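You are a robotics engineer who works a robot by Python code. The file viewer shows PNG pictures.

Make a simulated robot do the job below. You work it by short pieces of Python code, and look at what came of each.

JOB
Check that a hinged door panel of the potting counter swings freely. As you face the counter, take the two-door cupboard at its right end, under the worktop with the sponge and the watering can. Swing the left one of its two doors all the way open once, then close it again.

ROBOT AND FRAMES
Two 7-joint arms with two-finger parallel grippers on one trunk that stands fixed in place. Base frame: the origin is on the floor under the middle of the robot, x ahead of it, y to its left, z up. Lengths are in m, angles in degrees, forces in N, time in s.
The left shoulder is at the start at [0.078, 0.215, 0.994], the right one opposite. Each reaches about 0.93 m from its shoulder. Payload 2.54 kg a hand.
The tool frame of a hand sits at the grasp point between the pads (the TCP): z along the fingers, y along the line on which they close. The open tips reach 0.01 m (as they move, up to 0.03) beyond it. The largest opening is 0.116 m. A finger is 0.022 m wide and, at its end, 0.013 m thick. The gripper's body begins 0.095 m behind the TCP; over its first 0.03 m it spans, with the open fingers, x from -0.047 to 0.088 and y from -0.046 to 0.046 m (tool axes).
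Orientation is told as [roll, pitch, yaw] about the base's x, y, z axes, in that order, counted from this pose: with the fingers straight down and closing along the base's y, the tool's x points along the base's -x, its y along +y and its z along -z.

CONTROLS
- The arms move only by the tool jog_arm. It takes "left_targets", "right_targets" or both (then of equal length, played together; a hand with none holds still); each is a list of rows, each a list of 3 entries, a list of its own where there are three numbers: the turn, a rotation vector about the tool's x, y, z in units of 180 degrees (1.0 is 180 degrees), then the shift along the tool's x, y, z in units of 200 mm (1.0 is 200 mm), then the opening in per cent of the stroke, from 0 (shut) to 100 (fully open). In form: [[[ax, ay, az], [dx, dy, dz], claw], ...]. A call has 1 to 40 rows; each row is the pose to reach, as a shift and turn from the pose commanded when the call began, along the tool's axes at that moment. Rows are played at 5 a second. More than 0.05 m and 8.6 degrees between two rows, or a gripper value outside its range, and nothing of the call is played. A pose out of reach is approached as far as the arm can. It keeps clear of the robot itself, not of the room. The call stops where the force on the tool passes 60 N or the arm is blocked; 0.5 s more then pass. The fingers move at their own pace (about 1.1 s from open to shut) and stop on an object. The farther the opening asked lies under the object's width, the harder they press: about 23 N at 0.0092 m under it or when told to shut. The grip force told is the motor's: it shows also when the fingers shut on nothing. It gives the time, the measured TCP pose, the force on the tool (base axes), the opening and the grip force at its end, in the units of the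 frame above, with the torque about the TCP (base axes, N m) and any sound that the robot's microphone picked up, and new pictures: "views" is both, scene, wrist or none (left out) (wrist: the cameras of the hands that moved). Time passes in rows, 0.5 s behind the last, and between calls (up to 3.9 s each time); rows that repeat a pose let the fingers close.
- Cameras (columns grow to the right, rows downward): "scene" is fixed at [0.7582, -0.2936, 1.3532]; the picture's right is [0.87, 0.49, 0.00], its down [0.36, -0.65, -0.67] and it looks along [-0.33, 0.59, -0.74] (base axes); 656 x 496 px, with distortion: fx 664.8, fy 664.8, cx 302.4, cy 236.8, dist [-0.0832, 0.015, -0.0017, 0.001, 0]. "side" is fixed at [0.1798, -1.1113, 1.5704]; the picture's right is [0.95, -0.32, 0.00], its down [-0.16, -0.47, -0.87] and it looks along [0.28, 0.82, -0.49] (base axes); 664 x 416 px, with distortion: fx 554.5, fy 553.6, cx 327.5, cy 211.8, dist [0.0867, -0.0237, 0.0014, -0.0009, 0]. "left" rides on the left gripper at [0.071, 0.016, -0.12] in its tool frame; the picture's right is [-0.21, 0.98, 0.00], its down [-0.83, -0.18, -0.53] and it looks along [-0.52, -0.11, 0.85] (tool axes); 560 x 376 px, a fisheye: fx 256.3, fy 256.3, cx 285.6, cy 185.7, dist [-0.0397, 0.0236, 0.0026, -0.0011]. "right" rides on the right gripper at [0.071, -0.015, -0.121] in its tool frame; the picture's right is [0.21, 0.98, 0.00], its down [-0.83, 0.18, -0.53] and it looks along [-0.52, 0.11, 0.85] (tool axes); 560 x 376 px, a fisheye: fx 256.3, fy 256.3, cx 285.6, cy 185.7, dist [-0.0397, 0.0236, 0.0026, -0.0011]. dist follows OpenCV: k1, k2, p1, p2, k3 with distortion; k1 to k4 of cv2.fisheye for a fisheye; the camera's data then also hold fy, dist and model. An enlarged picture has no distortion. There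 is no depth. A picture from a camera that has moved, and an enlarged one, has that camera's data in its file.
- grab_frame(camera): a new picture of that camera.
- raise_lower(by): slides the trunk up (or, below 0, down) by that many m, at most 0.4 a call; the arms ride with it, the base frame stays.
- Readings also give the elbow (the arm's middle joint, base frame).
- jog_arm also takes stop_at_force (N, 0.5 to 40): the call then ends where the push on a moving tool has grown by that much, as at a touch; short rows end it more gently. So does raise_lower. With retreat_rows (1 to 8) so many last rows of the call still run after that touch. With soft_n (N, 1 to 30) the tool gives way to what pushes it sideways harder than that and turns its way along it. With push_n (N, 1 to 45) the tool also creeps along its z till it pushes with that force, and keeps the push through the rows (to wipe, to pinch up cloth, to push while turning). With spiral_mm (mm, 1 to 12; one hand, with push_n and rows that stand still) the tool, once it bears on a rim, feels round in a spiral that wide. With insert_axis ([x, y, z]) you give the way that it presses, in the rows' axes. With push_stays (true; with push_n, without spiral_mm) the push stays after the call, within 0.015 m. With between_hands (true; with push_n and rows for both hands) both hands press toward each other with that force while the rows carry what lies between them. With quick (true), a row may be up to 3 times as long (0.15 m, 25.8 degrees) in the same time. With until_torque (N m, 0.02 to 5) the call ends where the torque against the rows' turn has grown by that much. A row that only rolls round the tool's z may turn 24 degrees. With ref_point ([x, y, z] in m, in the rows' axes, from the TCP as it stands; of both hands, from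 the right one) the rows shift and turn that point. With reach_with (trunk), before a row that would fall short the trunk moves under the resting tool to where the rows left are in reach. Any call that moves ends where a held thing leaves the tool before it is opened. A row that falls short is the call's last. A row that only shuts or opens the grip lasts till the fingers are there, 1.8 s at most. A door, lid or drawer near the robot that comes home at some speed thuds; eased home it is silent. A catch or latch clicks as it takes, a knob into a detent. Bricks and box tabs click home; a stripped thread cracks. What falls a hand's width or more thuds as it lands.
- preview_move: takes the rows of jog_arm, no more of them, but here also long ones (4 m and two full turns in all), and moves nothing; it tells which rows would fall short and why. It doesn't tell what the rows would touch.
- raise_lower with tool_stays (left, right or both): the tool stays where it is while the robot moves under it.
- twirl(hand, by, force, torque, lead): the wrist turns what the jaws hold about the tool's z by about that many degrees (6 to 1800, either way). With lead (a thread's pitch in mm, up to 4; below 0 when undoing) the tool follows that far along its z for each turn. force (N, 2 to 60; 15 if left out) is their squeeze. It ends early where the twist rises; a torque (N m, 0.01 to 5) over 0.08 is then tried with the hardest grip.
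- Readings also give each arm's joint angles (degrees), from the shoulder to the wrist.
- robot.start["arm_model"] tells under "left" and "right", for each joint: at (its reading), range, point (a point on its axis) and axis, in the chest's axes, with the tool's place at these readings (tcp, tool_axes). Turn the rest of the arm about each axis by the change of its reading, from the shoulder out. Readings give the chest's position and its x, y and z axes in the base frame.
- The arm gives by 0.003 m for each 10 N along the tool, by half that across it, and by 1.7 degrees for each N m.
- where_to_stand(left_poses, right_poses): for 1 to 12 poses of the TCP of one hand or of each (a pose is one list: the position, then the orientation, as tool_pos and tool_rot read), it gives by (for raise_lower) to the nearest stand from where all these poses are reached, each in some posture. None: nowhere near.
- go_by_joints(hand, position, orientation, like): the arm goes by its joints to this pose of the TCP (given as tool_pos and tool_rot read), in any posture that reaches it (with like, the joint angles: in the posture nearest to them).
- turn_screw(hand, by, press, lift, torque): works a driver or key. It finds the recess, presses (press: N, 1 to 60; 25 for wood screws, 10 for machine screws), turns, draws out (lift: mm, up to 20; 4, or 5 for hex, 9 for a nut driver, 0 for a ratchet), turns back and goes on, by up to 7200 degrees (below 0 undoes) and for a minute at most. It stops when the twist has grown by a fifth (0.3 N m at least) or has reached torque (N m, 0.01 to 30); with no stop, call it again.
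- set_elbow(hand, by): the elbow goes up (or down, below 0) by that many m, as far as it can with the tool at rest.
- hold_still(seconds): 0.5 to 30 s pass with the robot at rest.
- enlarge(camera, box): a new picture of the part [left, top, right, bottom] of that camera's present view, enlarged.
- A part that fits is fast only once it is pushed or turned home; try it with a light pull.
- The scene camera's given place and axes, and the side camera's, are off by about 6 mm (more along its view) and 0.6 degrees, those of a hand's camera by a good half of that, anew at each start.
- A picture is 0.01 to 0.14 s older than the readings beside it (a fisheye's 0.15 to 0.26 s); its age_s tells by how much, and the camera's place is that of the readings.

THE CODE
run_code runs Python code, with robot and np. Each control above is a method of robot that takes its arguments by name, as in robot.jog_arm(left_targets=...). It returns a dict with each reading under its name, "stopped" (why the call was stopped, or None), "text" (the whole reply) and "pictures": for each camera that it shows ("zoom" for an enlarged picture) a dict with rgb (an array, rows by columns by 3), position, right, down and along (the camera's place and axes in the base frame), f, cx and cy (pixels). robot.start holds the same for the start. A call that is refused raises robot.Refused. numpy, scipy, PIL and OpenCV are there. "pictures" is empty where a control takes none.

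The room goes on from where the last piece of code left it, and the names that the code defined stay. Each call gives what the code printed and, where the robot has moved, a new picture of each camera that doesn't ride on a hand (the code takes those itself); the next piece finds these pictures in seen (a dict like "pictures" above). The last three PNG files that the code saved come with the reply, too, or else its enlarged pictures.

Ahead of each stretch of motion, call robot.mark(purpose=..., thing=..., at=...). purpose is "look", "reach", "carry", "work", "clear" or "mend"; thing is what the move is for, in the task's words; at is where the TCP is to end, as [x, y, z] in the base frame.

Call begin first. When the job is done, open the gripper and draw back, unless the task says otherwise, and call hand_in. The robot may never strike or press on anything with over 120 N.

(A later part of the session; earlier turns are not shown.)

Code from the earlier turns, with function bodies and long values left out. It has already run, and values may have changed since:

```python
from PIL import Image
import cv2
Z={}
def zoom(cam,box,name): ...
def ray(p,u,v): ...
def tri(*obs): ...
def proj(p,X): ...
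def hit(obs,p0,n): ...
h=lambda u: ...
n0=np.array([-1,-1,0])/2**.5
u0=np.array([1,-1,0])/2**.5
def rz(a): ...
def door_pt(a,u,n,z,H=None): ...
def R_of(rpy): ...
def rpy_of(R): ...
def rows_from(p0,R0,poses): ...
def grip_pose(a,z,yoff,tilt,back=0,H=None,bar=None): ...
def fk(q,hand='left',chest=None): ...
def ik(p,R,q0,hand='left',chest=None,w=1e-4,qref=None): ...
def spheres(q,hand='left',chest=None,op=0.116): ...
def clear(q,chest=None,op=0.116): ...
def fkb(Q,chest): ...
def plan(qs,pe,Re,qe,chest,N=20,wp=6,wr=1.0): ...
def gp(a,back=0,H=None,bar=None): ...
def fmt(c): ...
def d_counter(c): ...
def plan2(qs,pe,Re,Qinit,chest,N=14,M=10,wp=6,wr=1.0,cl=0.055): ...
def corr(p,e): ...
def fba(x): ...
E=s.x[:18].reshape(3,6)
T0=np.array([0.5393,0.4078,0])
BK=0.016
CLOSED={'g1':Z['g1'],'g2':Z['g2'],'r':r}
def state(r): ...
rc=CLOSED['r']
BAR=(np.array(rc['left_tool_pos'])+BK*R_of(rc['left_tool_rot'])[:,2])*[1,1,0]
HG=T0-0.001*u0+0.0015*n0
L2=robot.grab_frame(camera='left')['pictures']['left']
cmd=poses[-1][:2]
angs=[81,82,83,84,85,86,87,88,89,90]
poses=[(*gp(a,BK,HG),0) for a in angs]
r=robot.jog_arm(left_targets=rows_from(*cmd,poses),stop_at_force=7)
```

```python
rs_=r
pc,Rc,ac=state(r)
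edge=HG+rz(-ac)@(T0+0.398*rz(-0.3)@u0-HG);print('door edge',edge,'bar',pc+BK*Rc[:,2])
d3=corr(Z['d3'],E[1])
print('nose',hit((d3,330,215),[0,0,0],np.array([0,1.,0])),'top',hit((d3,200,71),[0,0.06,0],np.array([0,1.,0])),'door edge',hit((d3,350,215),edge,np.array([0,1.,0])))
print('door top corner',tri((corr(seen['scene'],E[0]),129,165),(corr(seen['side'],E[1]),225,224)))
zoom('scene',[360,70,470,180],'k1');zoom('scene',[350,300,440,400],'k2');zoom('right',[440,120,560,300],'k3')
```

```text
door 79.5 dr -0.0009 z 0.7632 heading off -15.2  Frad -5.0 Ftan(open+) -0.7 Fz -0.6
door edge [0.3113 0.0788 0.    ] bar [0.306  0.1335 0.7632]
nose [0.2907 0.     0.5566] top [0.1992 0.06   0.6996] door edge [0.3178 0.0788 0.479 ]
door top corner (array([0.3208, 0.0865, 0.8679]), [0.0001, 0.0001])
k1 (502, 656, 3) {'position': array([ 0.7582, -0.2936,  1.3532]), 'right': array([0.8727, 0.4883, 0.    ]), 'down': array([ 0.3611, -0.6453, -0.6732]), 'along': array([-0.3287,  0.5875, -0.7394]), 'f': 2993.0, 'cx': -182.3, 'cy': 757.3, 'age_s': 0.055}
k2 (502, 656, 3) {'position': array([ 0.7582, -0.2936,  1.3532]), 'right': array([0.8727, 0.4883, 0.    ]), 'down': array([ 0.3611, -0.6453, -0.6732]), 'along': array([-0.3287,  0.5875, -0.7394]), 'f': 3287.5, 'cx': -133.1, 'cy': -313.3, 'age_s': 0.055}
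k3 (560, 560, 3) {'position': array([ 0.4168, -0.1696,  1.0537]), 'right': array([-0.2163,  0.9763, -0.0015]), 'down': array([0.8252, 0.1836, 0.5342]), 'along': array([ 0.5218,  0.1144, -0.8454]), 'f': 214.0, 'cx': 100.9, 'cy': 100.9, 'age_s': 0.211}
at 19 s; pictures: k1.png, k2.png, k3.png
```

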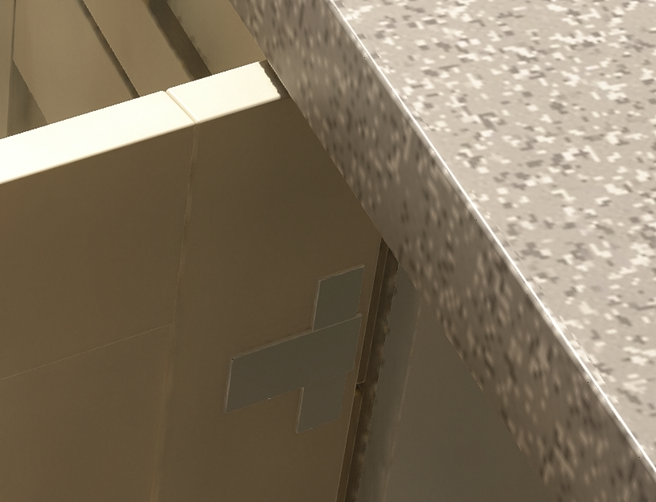

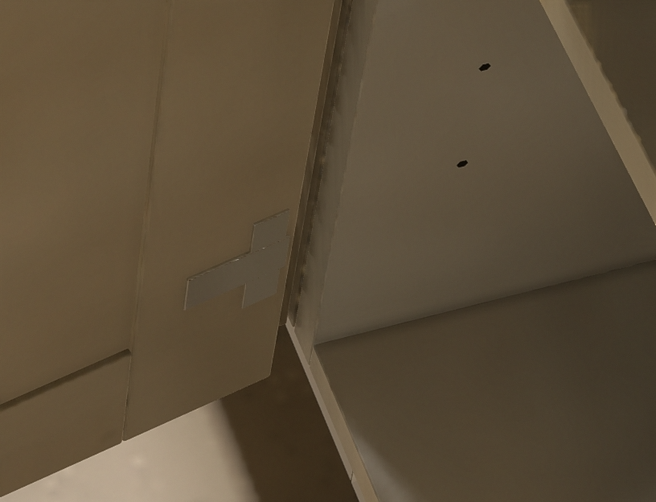

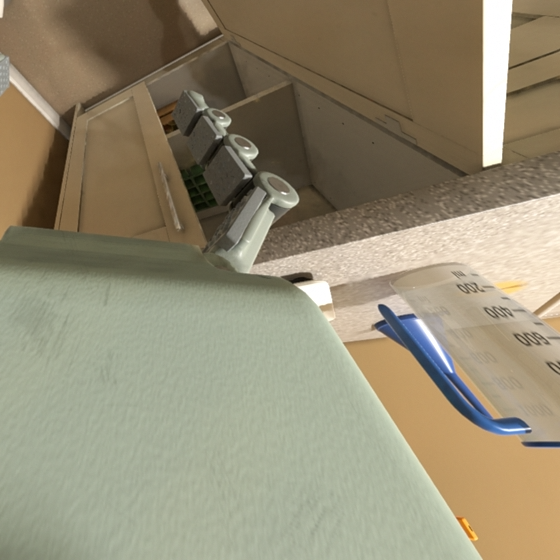

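```python
for i in range(3):
    g=robot.grab_frame(camera='right');print(g['text'][:400].replace('\n',' | '))
angs=[78.5,76.5,74]+list(np.arange(71,10,-3.))+[8.5,6.5,5,4,3.2]
print(len(angs),robot.preview_move(left_targets=rows_from(*gp(79.5,BK,HG),[(*gp(a,BK,HG),0) for a in angs]+[(*gp(0,BK,HG),0)]))['text'])
zoom('right',[345,0,445,70],'m1');zoom('scene',[110,280,240,460],'m2');zoom('side',[140,200,290,330],'m3')
```

```text
taken
taken
taken
29 every row is in reach
m1 (560, 560, 3) {'position': array([ 0.4168, -0.1696,  1.0537]), 'right': array([-0.2163,  0.9763, -0.0015]), 'down': array([0.8252, 0.1836, 0.5342]), 'along': array([ 0.5218,  0.1144, -0.8454]), 'f': 808.2, 'cx': -207.3, 'cy': 928.8, 'age_s': 0.211}
m2 (502, 656, 3) {'position': array([ 0.7582, -0.2936,  1.3532]), 'right': array([0.8727, 0.4883, 0.    ]), 'down': array([ 0.3611, -0.6453, -0.6732]), 'along': array([-0.3287,  0.5875, -0.7394]), 'f': 1809.6, 'cx': 679.9, 'cy': -118.0, 'age_s': 0.055}
m3 (415, 664, 3) {'position': array([ 0.1798, -1.1113,  1.5704]), 'right': array([ 0.9465, -0.3227,  0.    ]), 'down': array([-0.1597, -0.4684, -0.869 ]), 'along': array([ 0.2804,  0.8225, -0.4948]), 'f': 1776.0, 'cx': 688.9, 'cy': 37.6, 'age_s': 0.108}
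at 19 s; pictures: scene, side, m1.png, m2.png, m3.png
```

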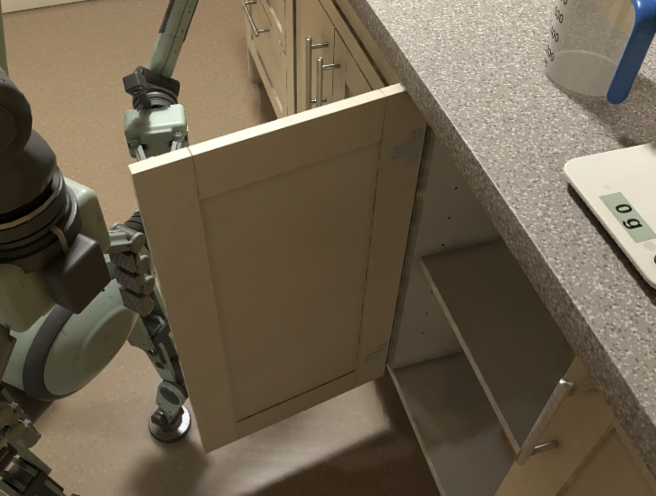

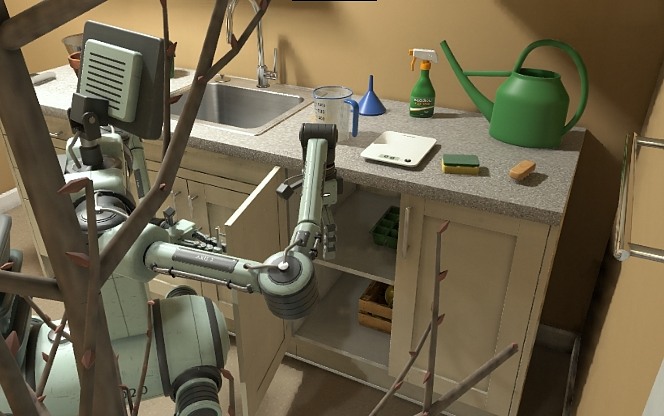

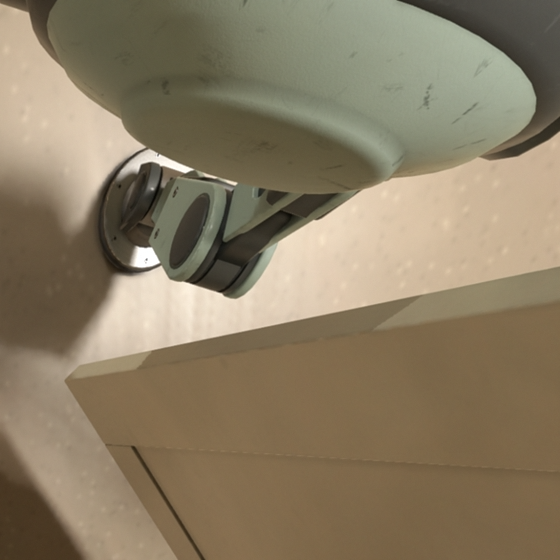

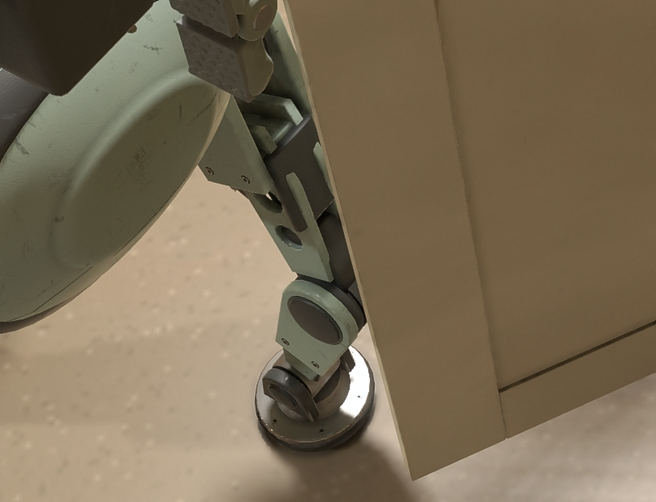

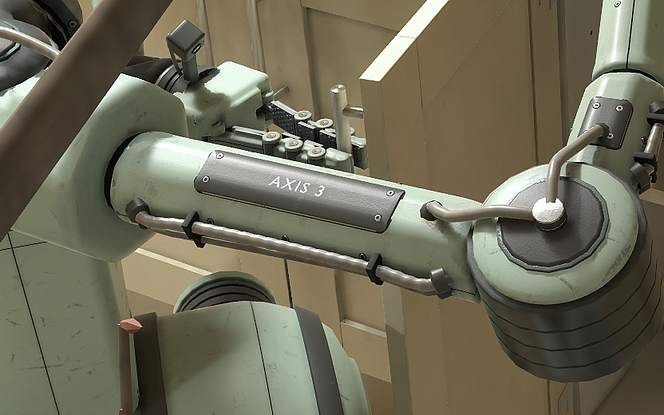

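```python
r=robot.hold_still(seconds=0.8);print(r['text']);state(r)
print(r['chest position'],r['chest axes'])
```

```text
time: 19.7
left_tool_pos: [0.2957, 0.1458, 0.7631]
left_tool_rot: [173.9, 89.7, -56.1]
left_force: [8.3, 4.2, 0.5]
left_mean force: [7.59, 3.31, -0.19]
left_ft_torque: [-0.02, 0.01, 0.27]
left_opening: 0.0113
left_grip_force: 23.1
left_joint angles: [67.0, 81.5, -146.9, 132.4, -118.0, -54.9, -32.6]
left_elbow: [0.1314, 0.5595, 1.0108]
right_tool_pos: [0.4865, -0.1535, 0.9335]
right_tool_rot: [-0.1, 0.0, 0.0]
right_force: [-0.3, 0.0, -0.1]
right_mean force: [-0.03, -0.1, -0.01]
right_ft_torque: [-0.02, 0.0, 0.0]
right_opening: 0.116
right_grip_force: 0.1
right_joint angles: [87.7, 42.8, -67.1, 109.6, -84.2, 110.7, -112.5]
right_elbow: [0.3456, -0.4401, 1.0459]
trunk travel left (down, up): [-0.286, 0.003]
chest position: [0.0485, 0.0007, 1.0497]
chest axes: [[1.0, 0.0, -0.0007], [0.0, 1.0, -0.0003], [0.0007, 0.0003, 1.0]]
door 79.5 dr -0.0009 z 0.7632 heading off -15.5  Frad -8.6 Ftan(open+) -3.6 Fz 0.5
[0.0485, 0.0007, 1.0497] [[1.0, 0.0, -0.0007], [0.0, 1.0, -0.0003], [0.0007, 0.0003, 1.0]]
at 20 s; pictures: scene, side
```

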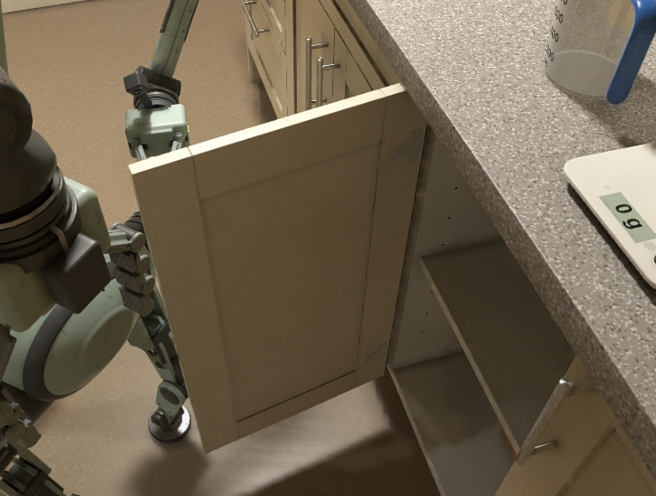

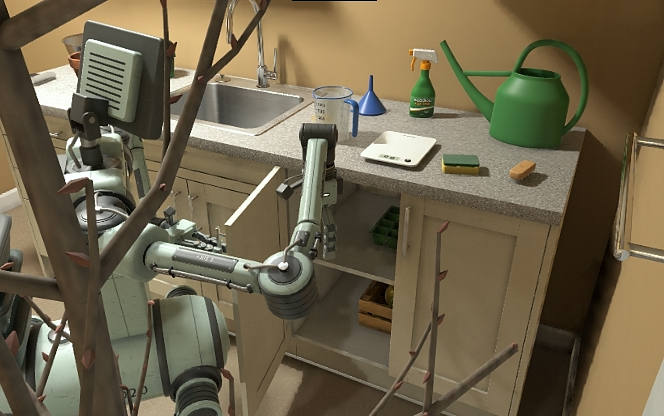

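```python
def gpc(a):
    p,R=gp(a,BK,HG);er=rz(-a)@(BAR-HG);er/=np.linalg.norm(er)
    return p-0.0012*max(0,(a-40)/40)*er,R
cmd=gp(79.9,BK,HG)
angs=[78.7,76.7,74]+list(np.arange(71,10,-3.))+[8.3,6,4.2,2.9,2.0,1.3,0.7,0.2,-0.1,-0.3]
poses=[(*gpc(a),0) for a in angs];print(len(angs))
robot.mark(purpose='work',thing='left door of the right-end cupboard (close)',at=gp(0,BK,HG)[0].tolist())
r=robot.jog_arm(left_targets=rows_from(*cmd,poses),soft_n=12);print(r['text']);state(r);print(poses[-1][0])
zoom('scene',[400,280,620,440],'g1');zoom('left',[180,60,420,300],'g2')
```

```text
34
time: 26.9
left_tool_pos: [0.7502, 0.1201, 0.7635]
left_tool_rot: [-170.5, 89.8, 40.0]
left_force: [-8.1, 4.5, 1.1]
left_ft_torque: [-0.03, 0.07, 0.03]
left_opening: 0.0113
left_grip_force: 23.0
left_joint angles: [54.9, 12.6, -84.0, 69.0, -32.1, -89.1, -76.4]
left_elbow: [0.3614, 0.2711, 0.8531]
right_tool_pos: [0.4865, -0.1547, 0.9339]
right_tool_rot: [-0.1, 0.0, 0.0]
right_force: [-1.4, -0.3, 0.0]
right_ft_torque: [-0.06, 0.0, -0.02]
right_opening: 0.116
right_grip_force: 0.0
right_joint angles: [87.7, 42.8, -67.1, 109.6, -84.2, 110.7, -112.5]
right_elbow: [0.3476, -0.44, 1.0459]
left joints allow a turn about the tool's z of: [130.0, -260.0]
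trunk travel left (down, up): [-0.286, 0.003]
chest position: [0.0482, 0.0009, 1.05]
chest axes: [[1.0, 0.0, 0.0007], [0.0, 1.0, -0.0004], [-0.0007, 0.0004, 1.0]]
heard: click
door 0.2 dr -0.0000 z 0.7636 heading off -14.3  Frad -8.6 Ftan(open+) 3.5 Fz 1.1
[0.7527 0.1222 0.765 ]
g1 (502, 656, 3) {'position': array([ 0.7582, -0.2936,  1.3532]), 'right': array([0.8727, 0.4883, 0.    ]), 'down': array([ 0.3611, -0.6453, -0.6732]), 'along': array([-0.3287,  0.5875, -0.7394]), 'f': 1910.3, 'cx': -281.1, 'cy': -111.9, 'age_s': 0.06}
g2 (560, 560, 3) {'position': array([0.654 , 0.0472, 0.8329]), 'right': array([ 0.4971, -0.8404, -0.2161]), 'down': array([-0.5497, -0.1122, -0.8278]), 'along': array([ 0.6715,  0.5303, -0.5177]), 'f': 485.9, 'cx': 240.2, 'cy': 295.8, 'age_s': 0.208}
at 27 s; pictures: scene, side, g1.png, g2.png
```

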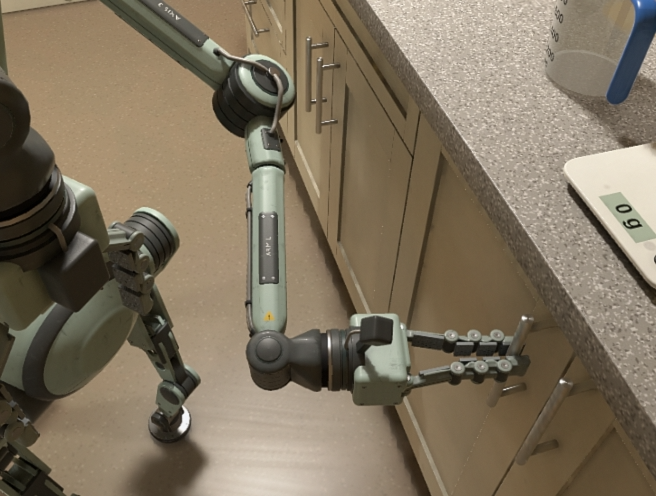

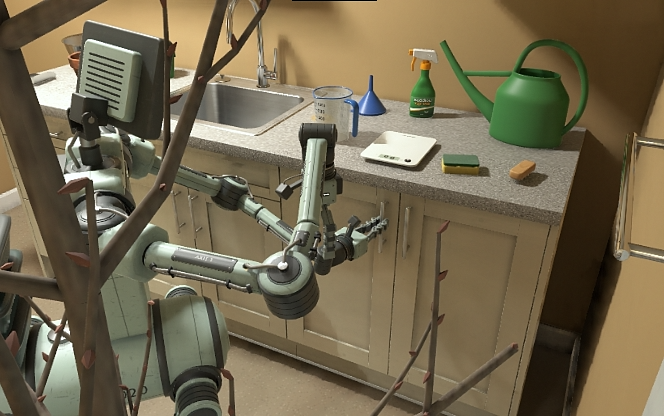

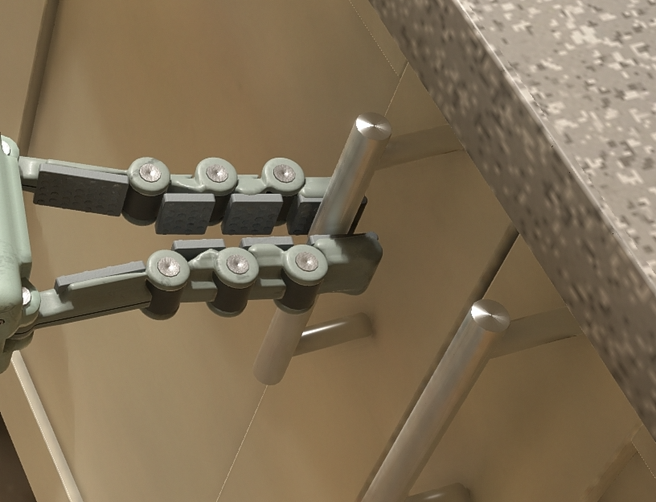

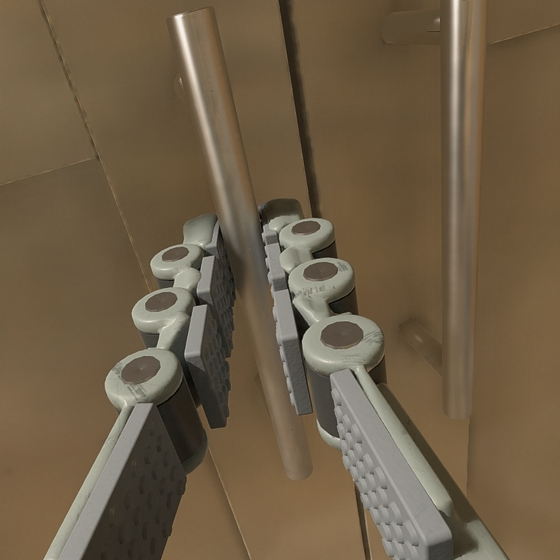

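```python
cmd=poses[-1][:2]
robot.mark(purpose='clear',thing='handle of the left door of the right-end cupboard',at=(cmd[0]-0.12*cmd[1][:,2]).tolist())
rows=[[[0,0,0],[0,0,-d/0.2],g] for d,g in [(0,36),(0.01,36),(0.03,36),(0.055,50),(0.08,75),(0.10,100),(0.113,100),(0.12,100)]]
pv=robot.preview_move(left_targets=rows)['text'];print(pv)
if 'every row' in pv:
    r=robot.jog_arm(left_targets=rows);print(r['text'])
    a0=Z['zs']['rgb'];a1=zoom('scene',[440,290,640,490],'end')['rgb']
    Image.fromarray(np.hstack([a0,a1])).save('cmp.png')
```

```text
every row is in reach
time: 29.9
left_tool_pos: [0.6477, 0.0594, 0.7627]
left_tool_rot: [5.2, 89.7, -144.4]
left_force: [-0.5, 0.5, 0.2]
left_ft_torque: [0.0, 0.0, -0.03]
left_opening: 0.1159
left_grip_force: 0.1
left_joint angles: [49.5, 10.5, -86.7, 83.6, -36.8, -105.1, -81.4]
left_elbow: [0.3443, 0.2595, 0.8231]
right_tool_pos: [0.487, -0.1549, 0.9335]
right_tool_rot: [0.0, 0.0, 0.0]
right_force: [0.0, -0.7, 0.8]
right_ft_torque: [-0.01, -0.01, -0.01]
right_opening: 0.116
right_grip_force: 0.0
right_joint angles: [87.7, 42.8, -67.1, 109.6, -84.2, 110.7, -112.5]
right_elbow: [0.3475, -0.4386, 1.0429]
left joints allow a turn about the tool's z of: [140.0, -270.0]
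trunk travel left (down, up): [-0.286, 0.003]
chest position: [0.0487, 0.0006, 1.05]
chest axes: [[1.0, 0.0, 0.0], [0.0, 1.0, 0.0], [0.0, 0.0, 1.0]]
end (502, 656, 3) {'position': array([ 0.7582, -0.2936,  1.3532]), 'right': array([0.8727, 0.4883, 0.    ]), 'down': array([ 0.3611, -0.6453, -0.6732]), 'along': array([-0.3287,  0.5875, -0.7394]), 'f': 1595.2, 'cx': -232.4, 'cy': -128.3, 'age_s': 0.116}
at 30 s; pictures: scene, side, end.png, cmp.png
```

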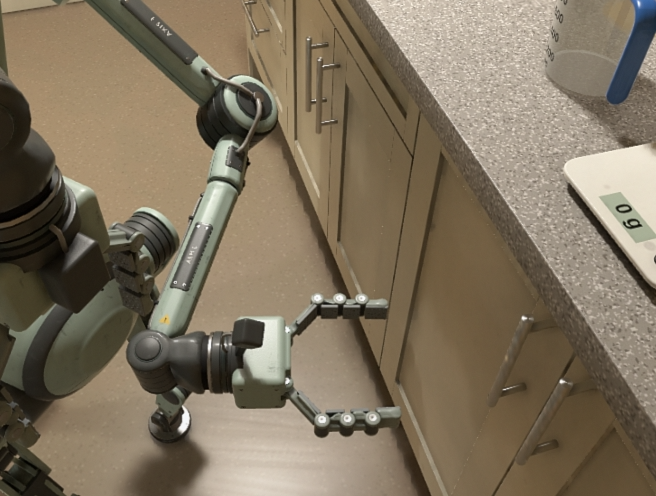

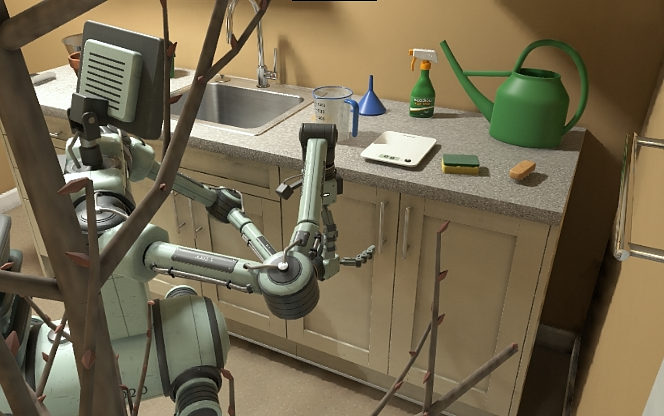

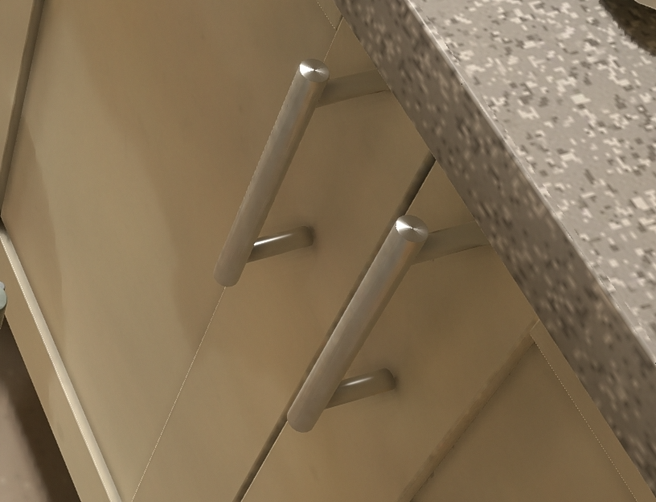

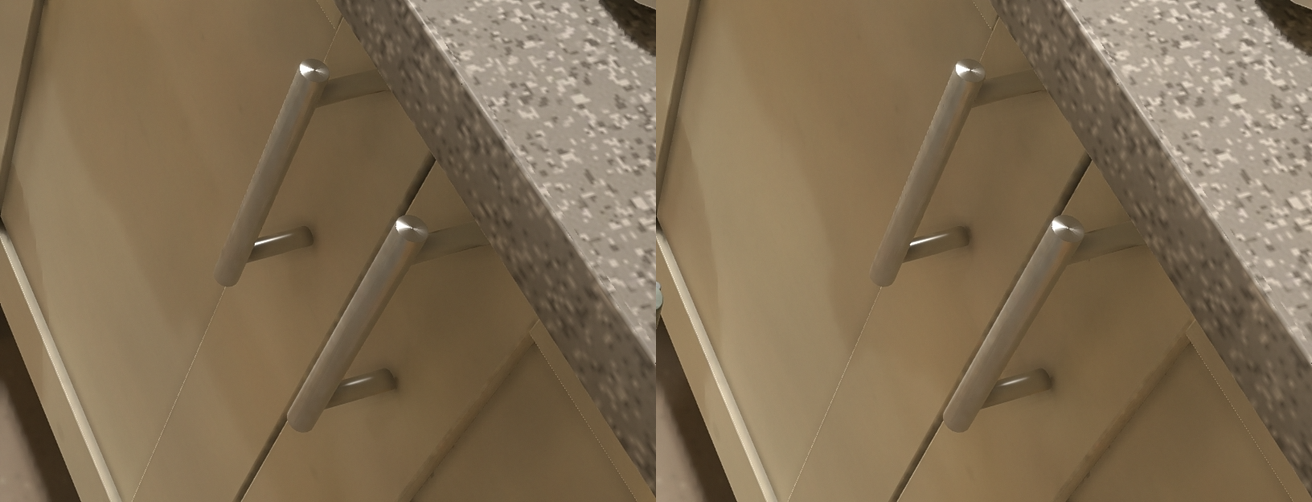

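Request:
hand_in()

```text
Handed in.
```

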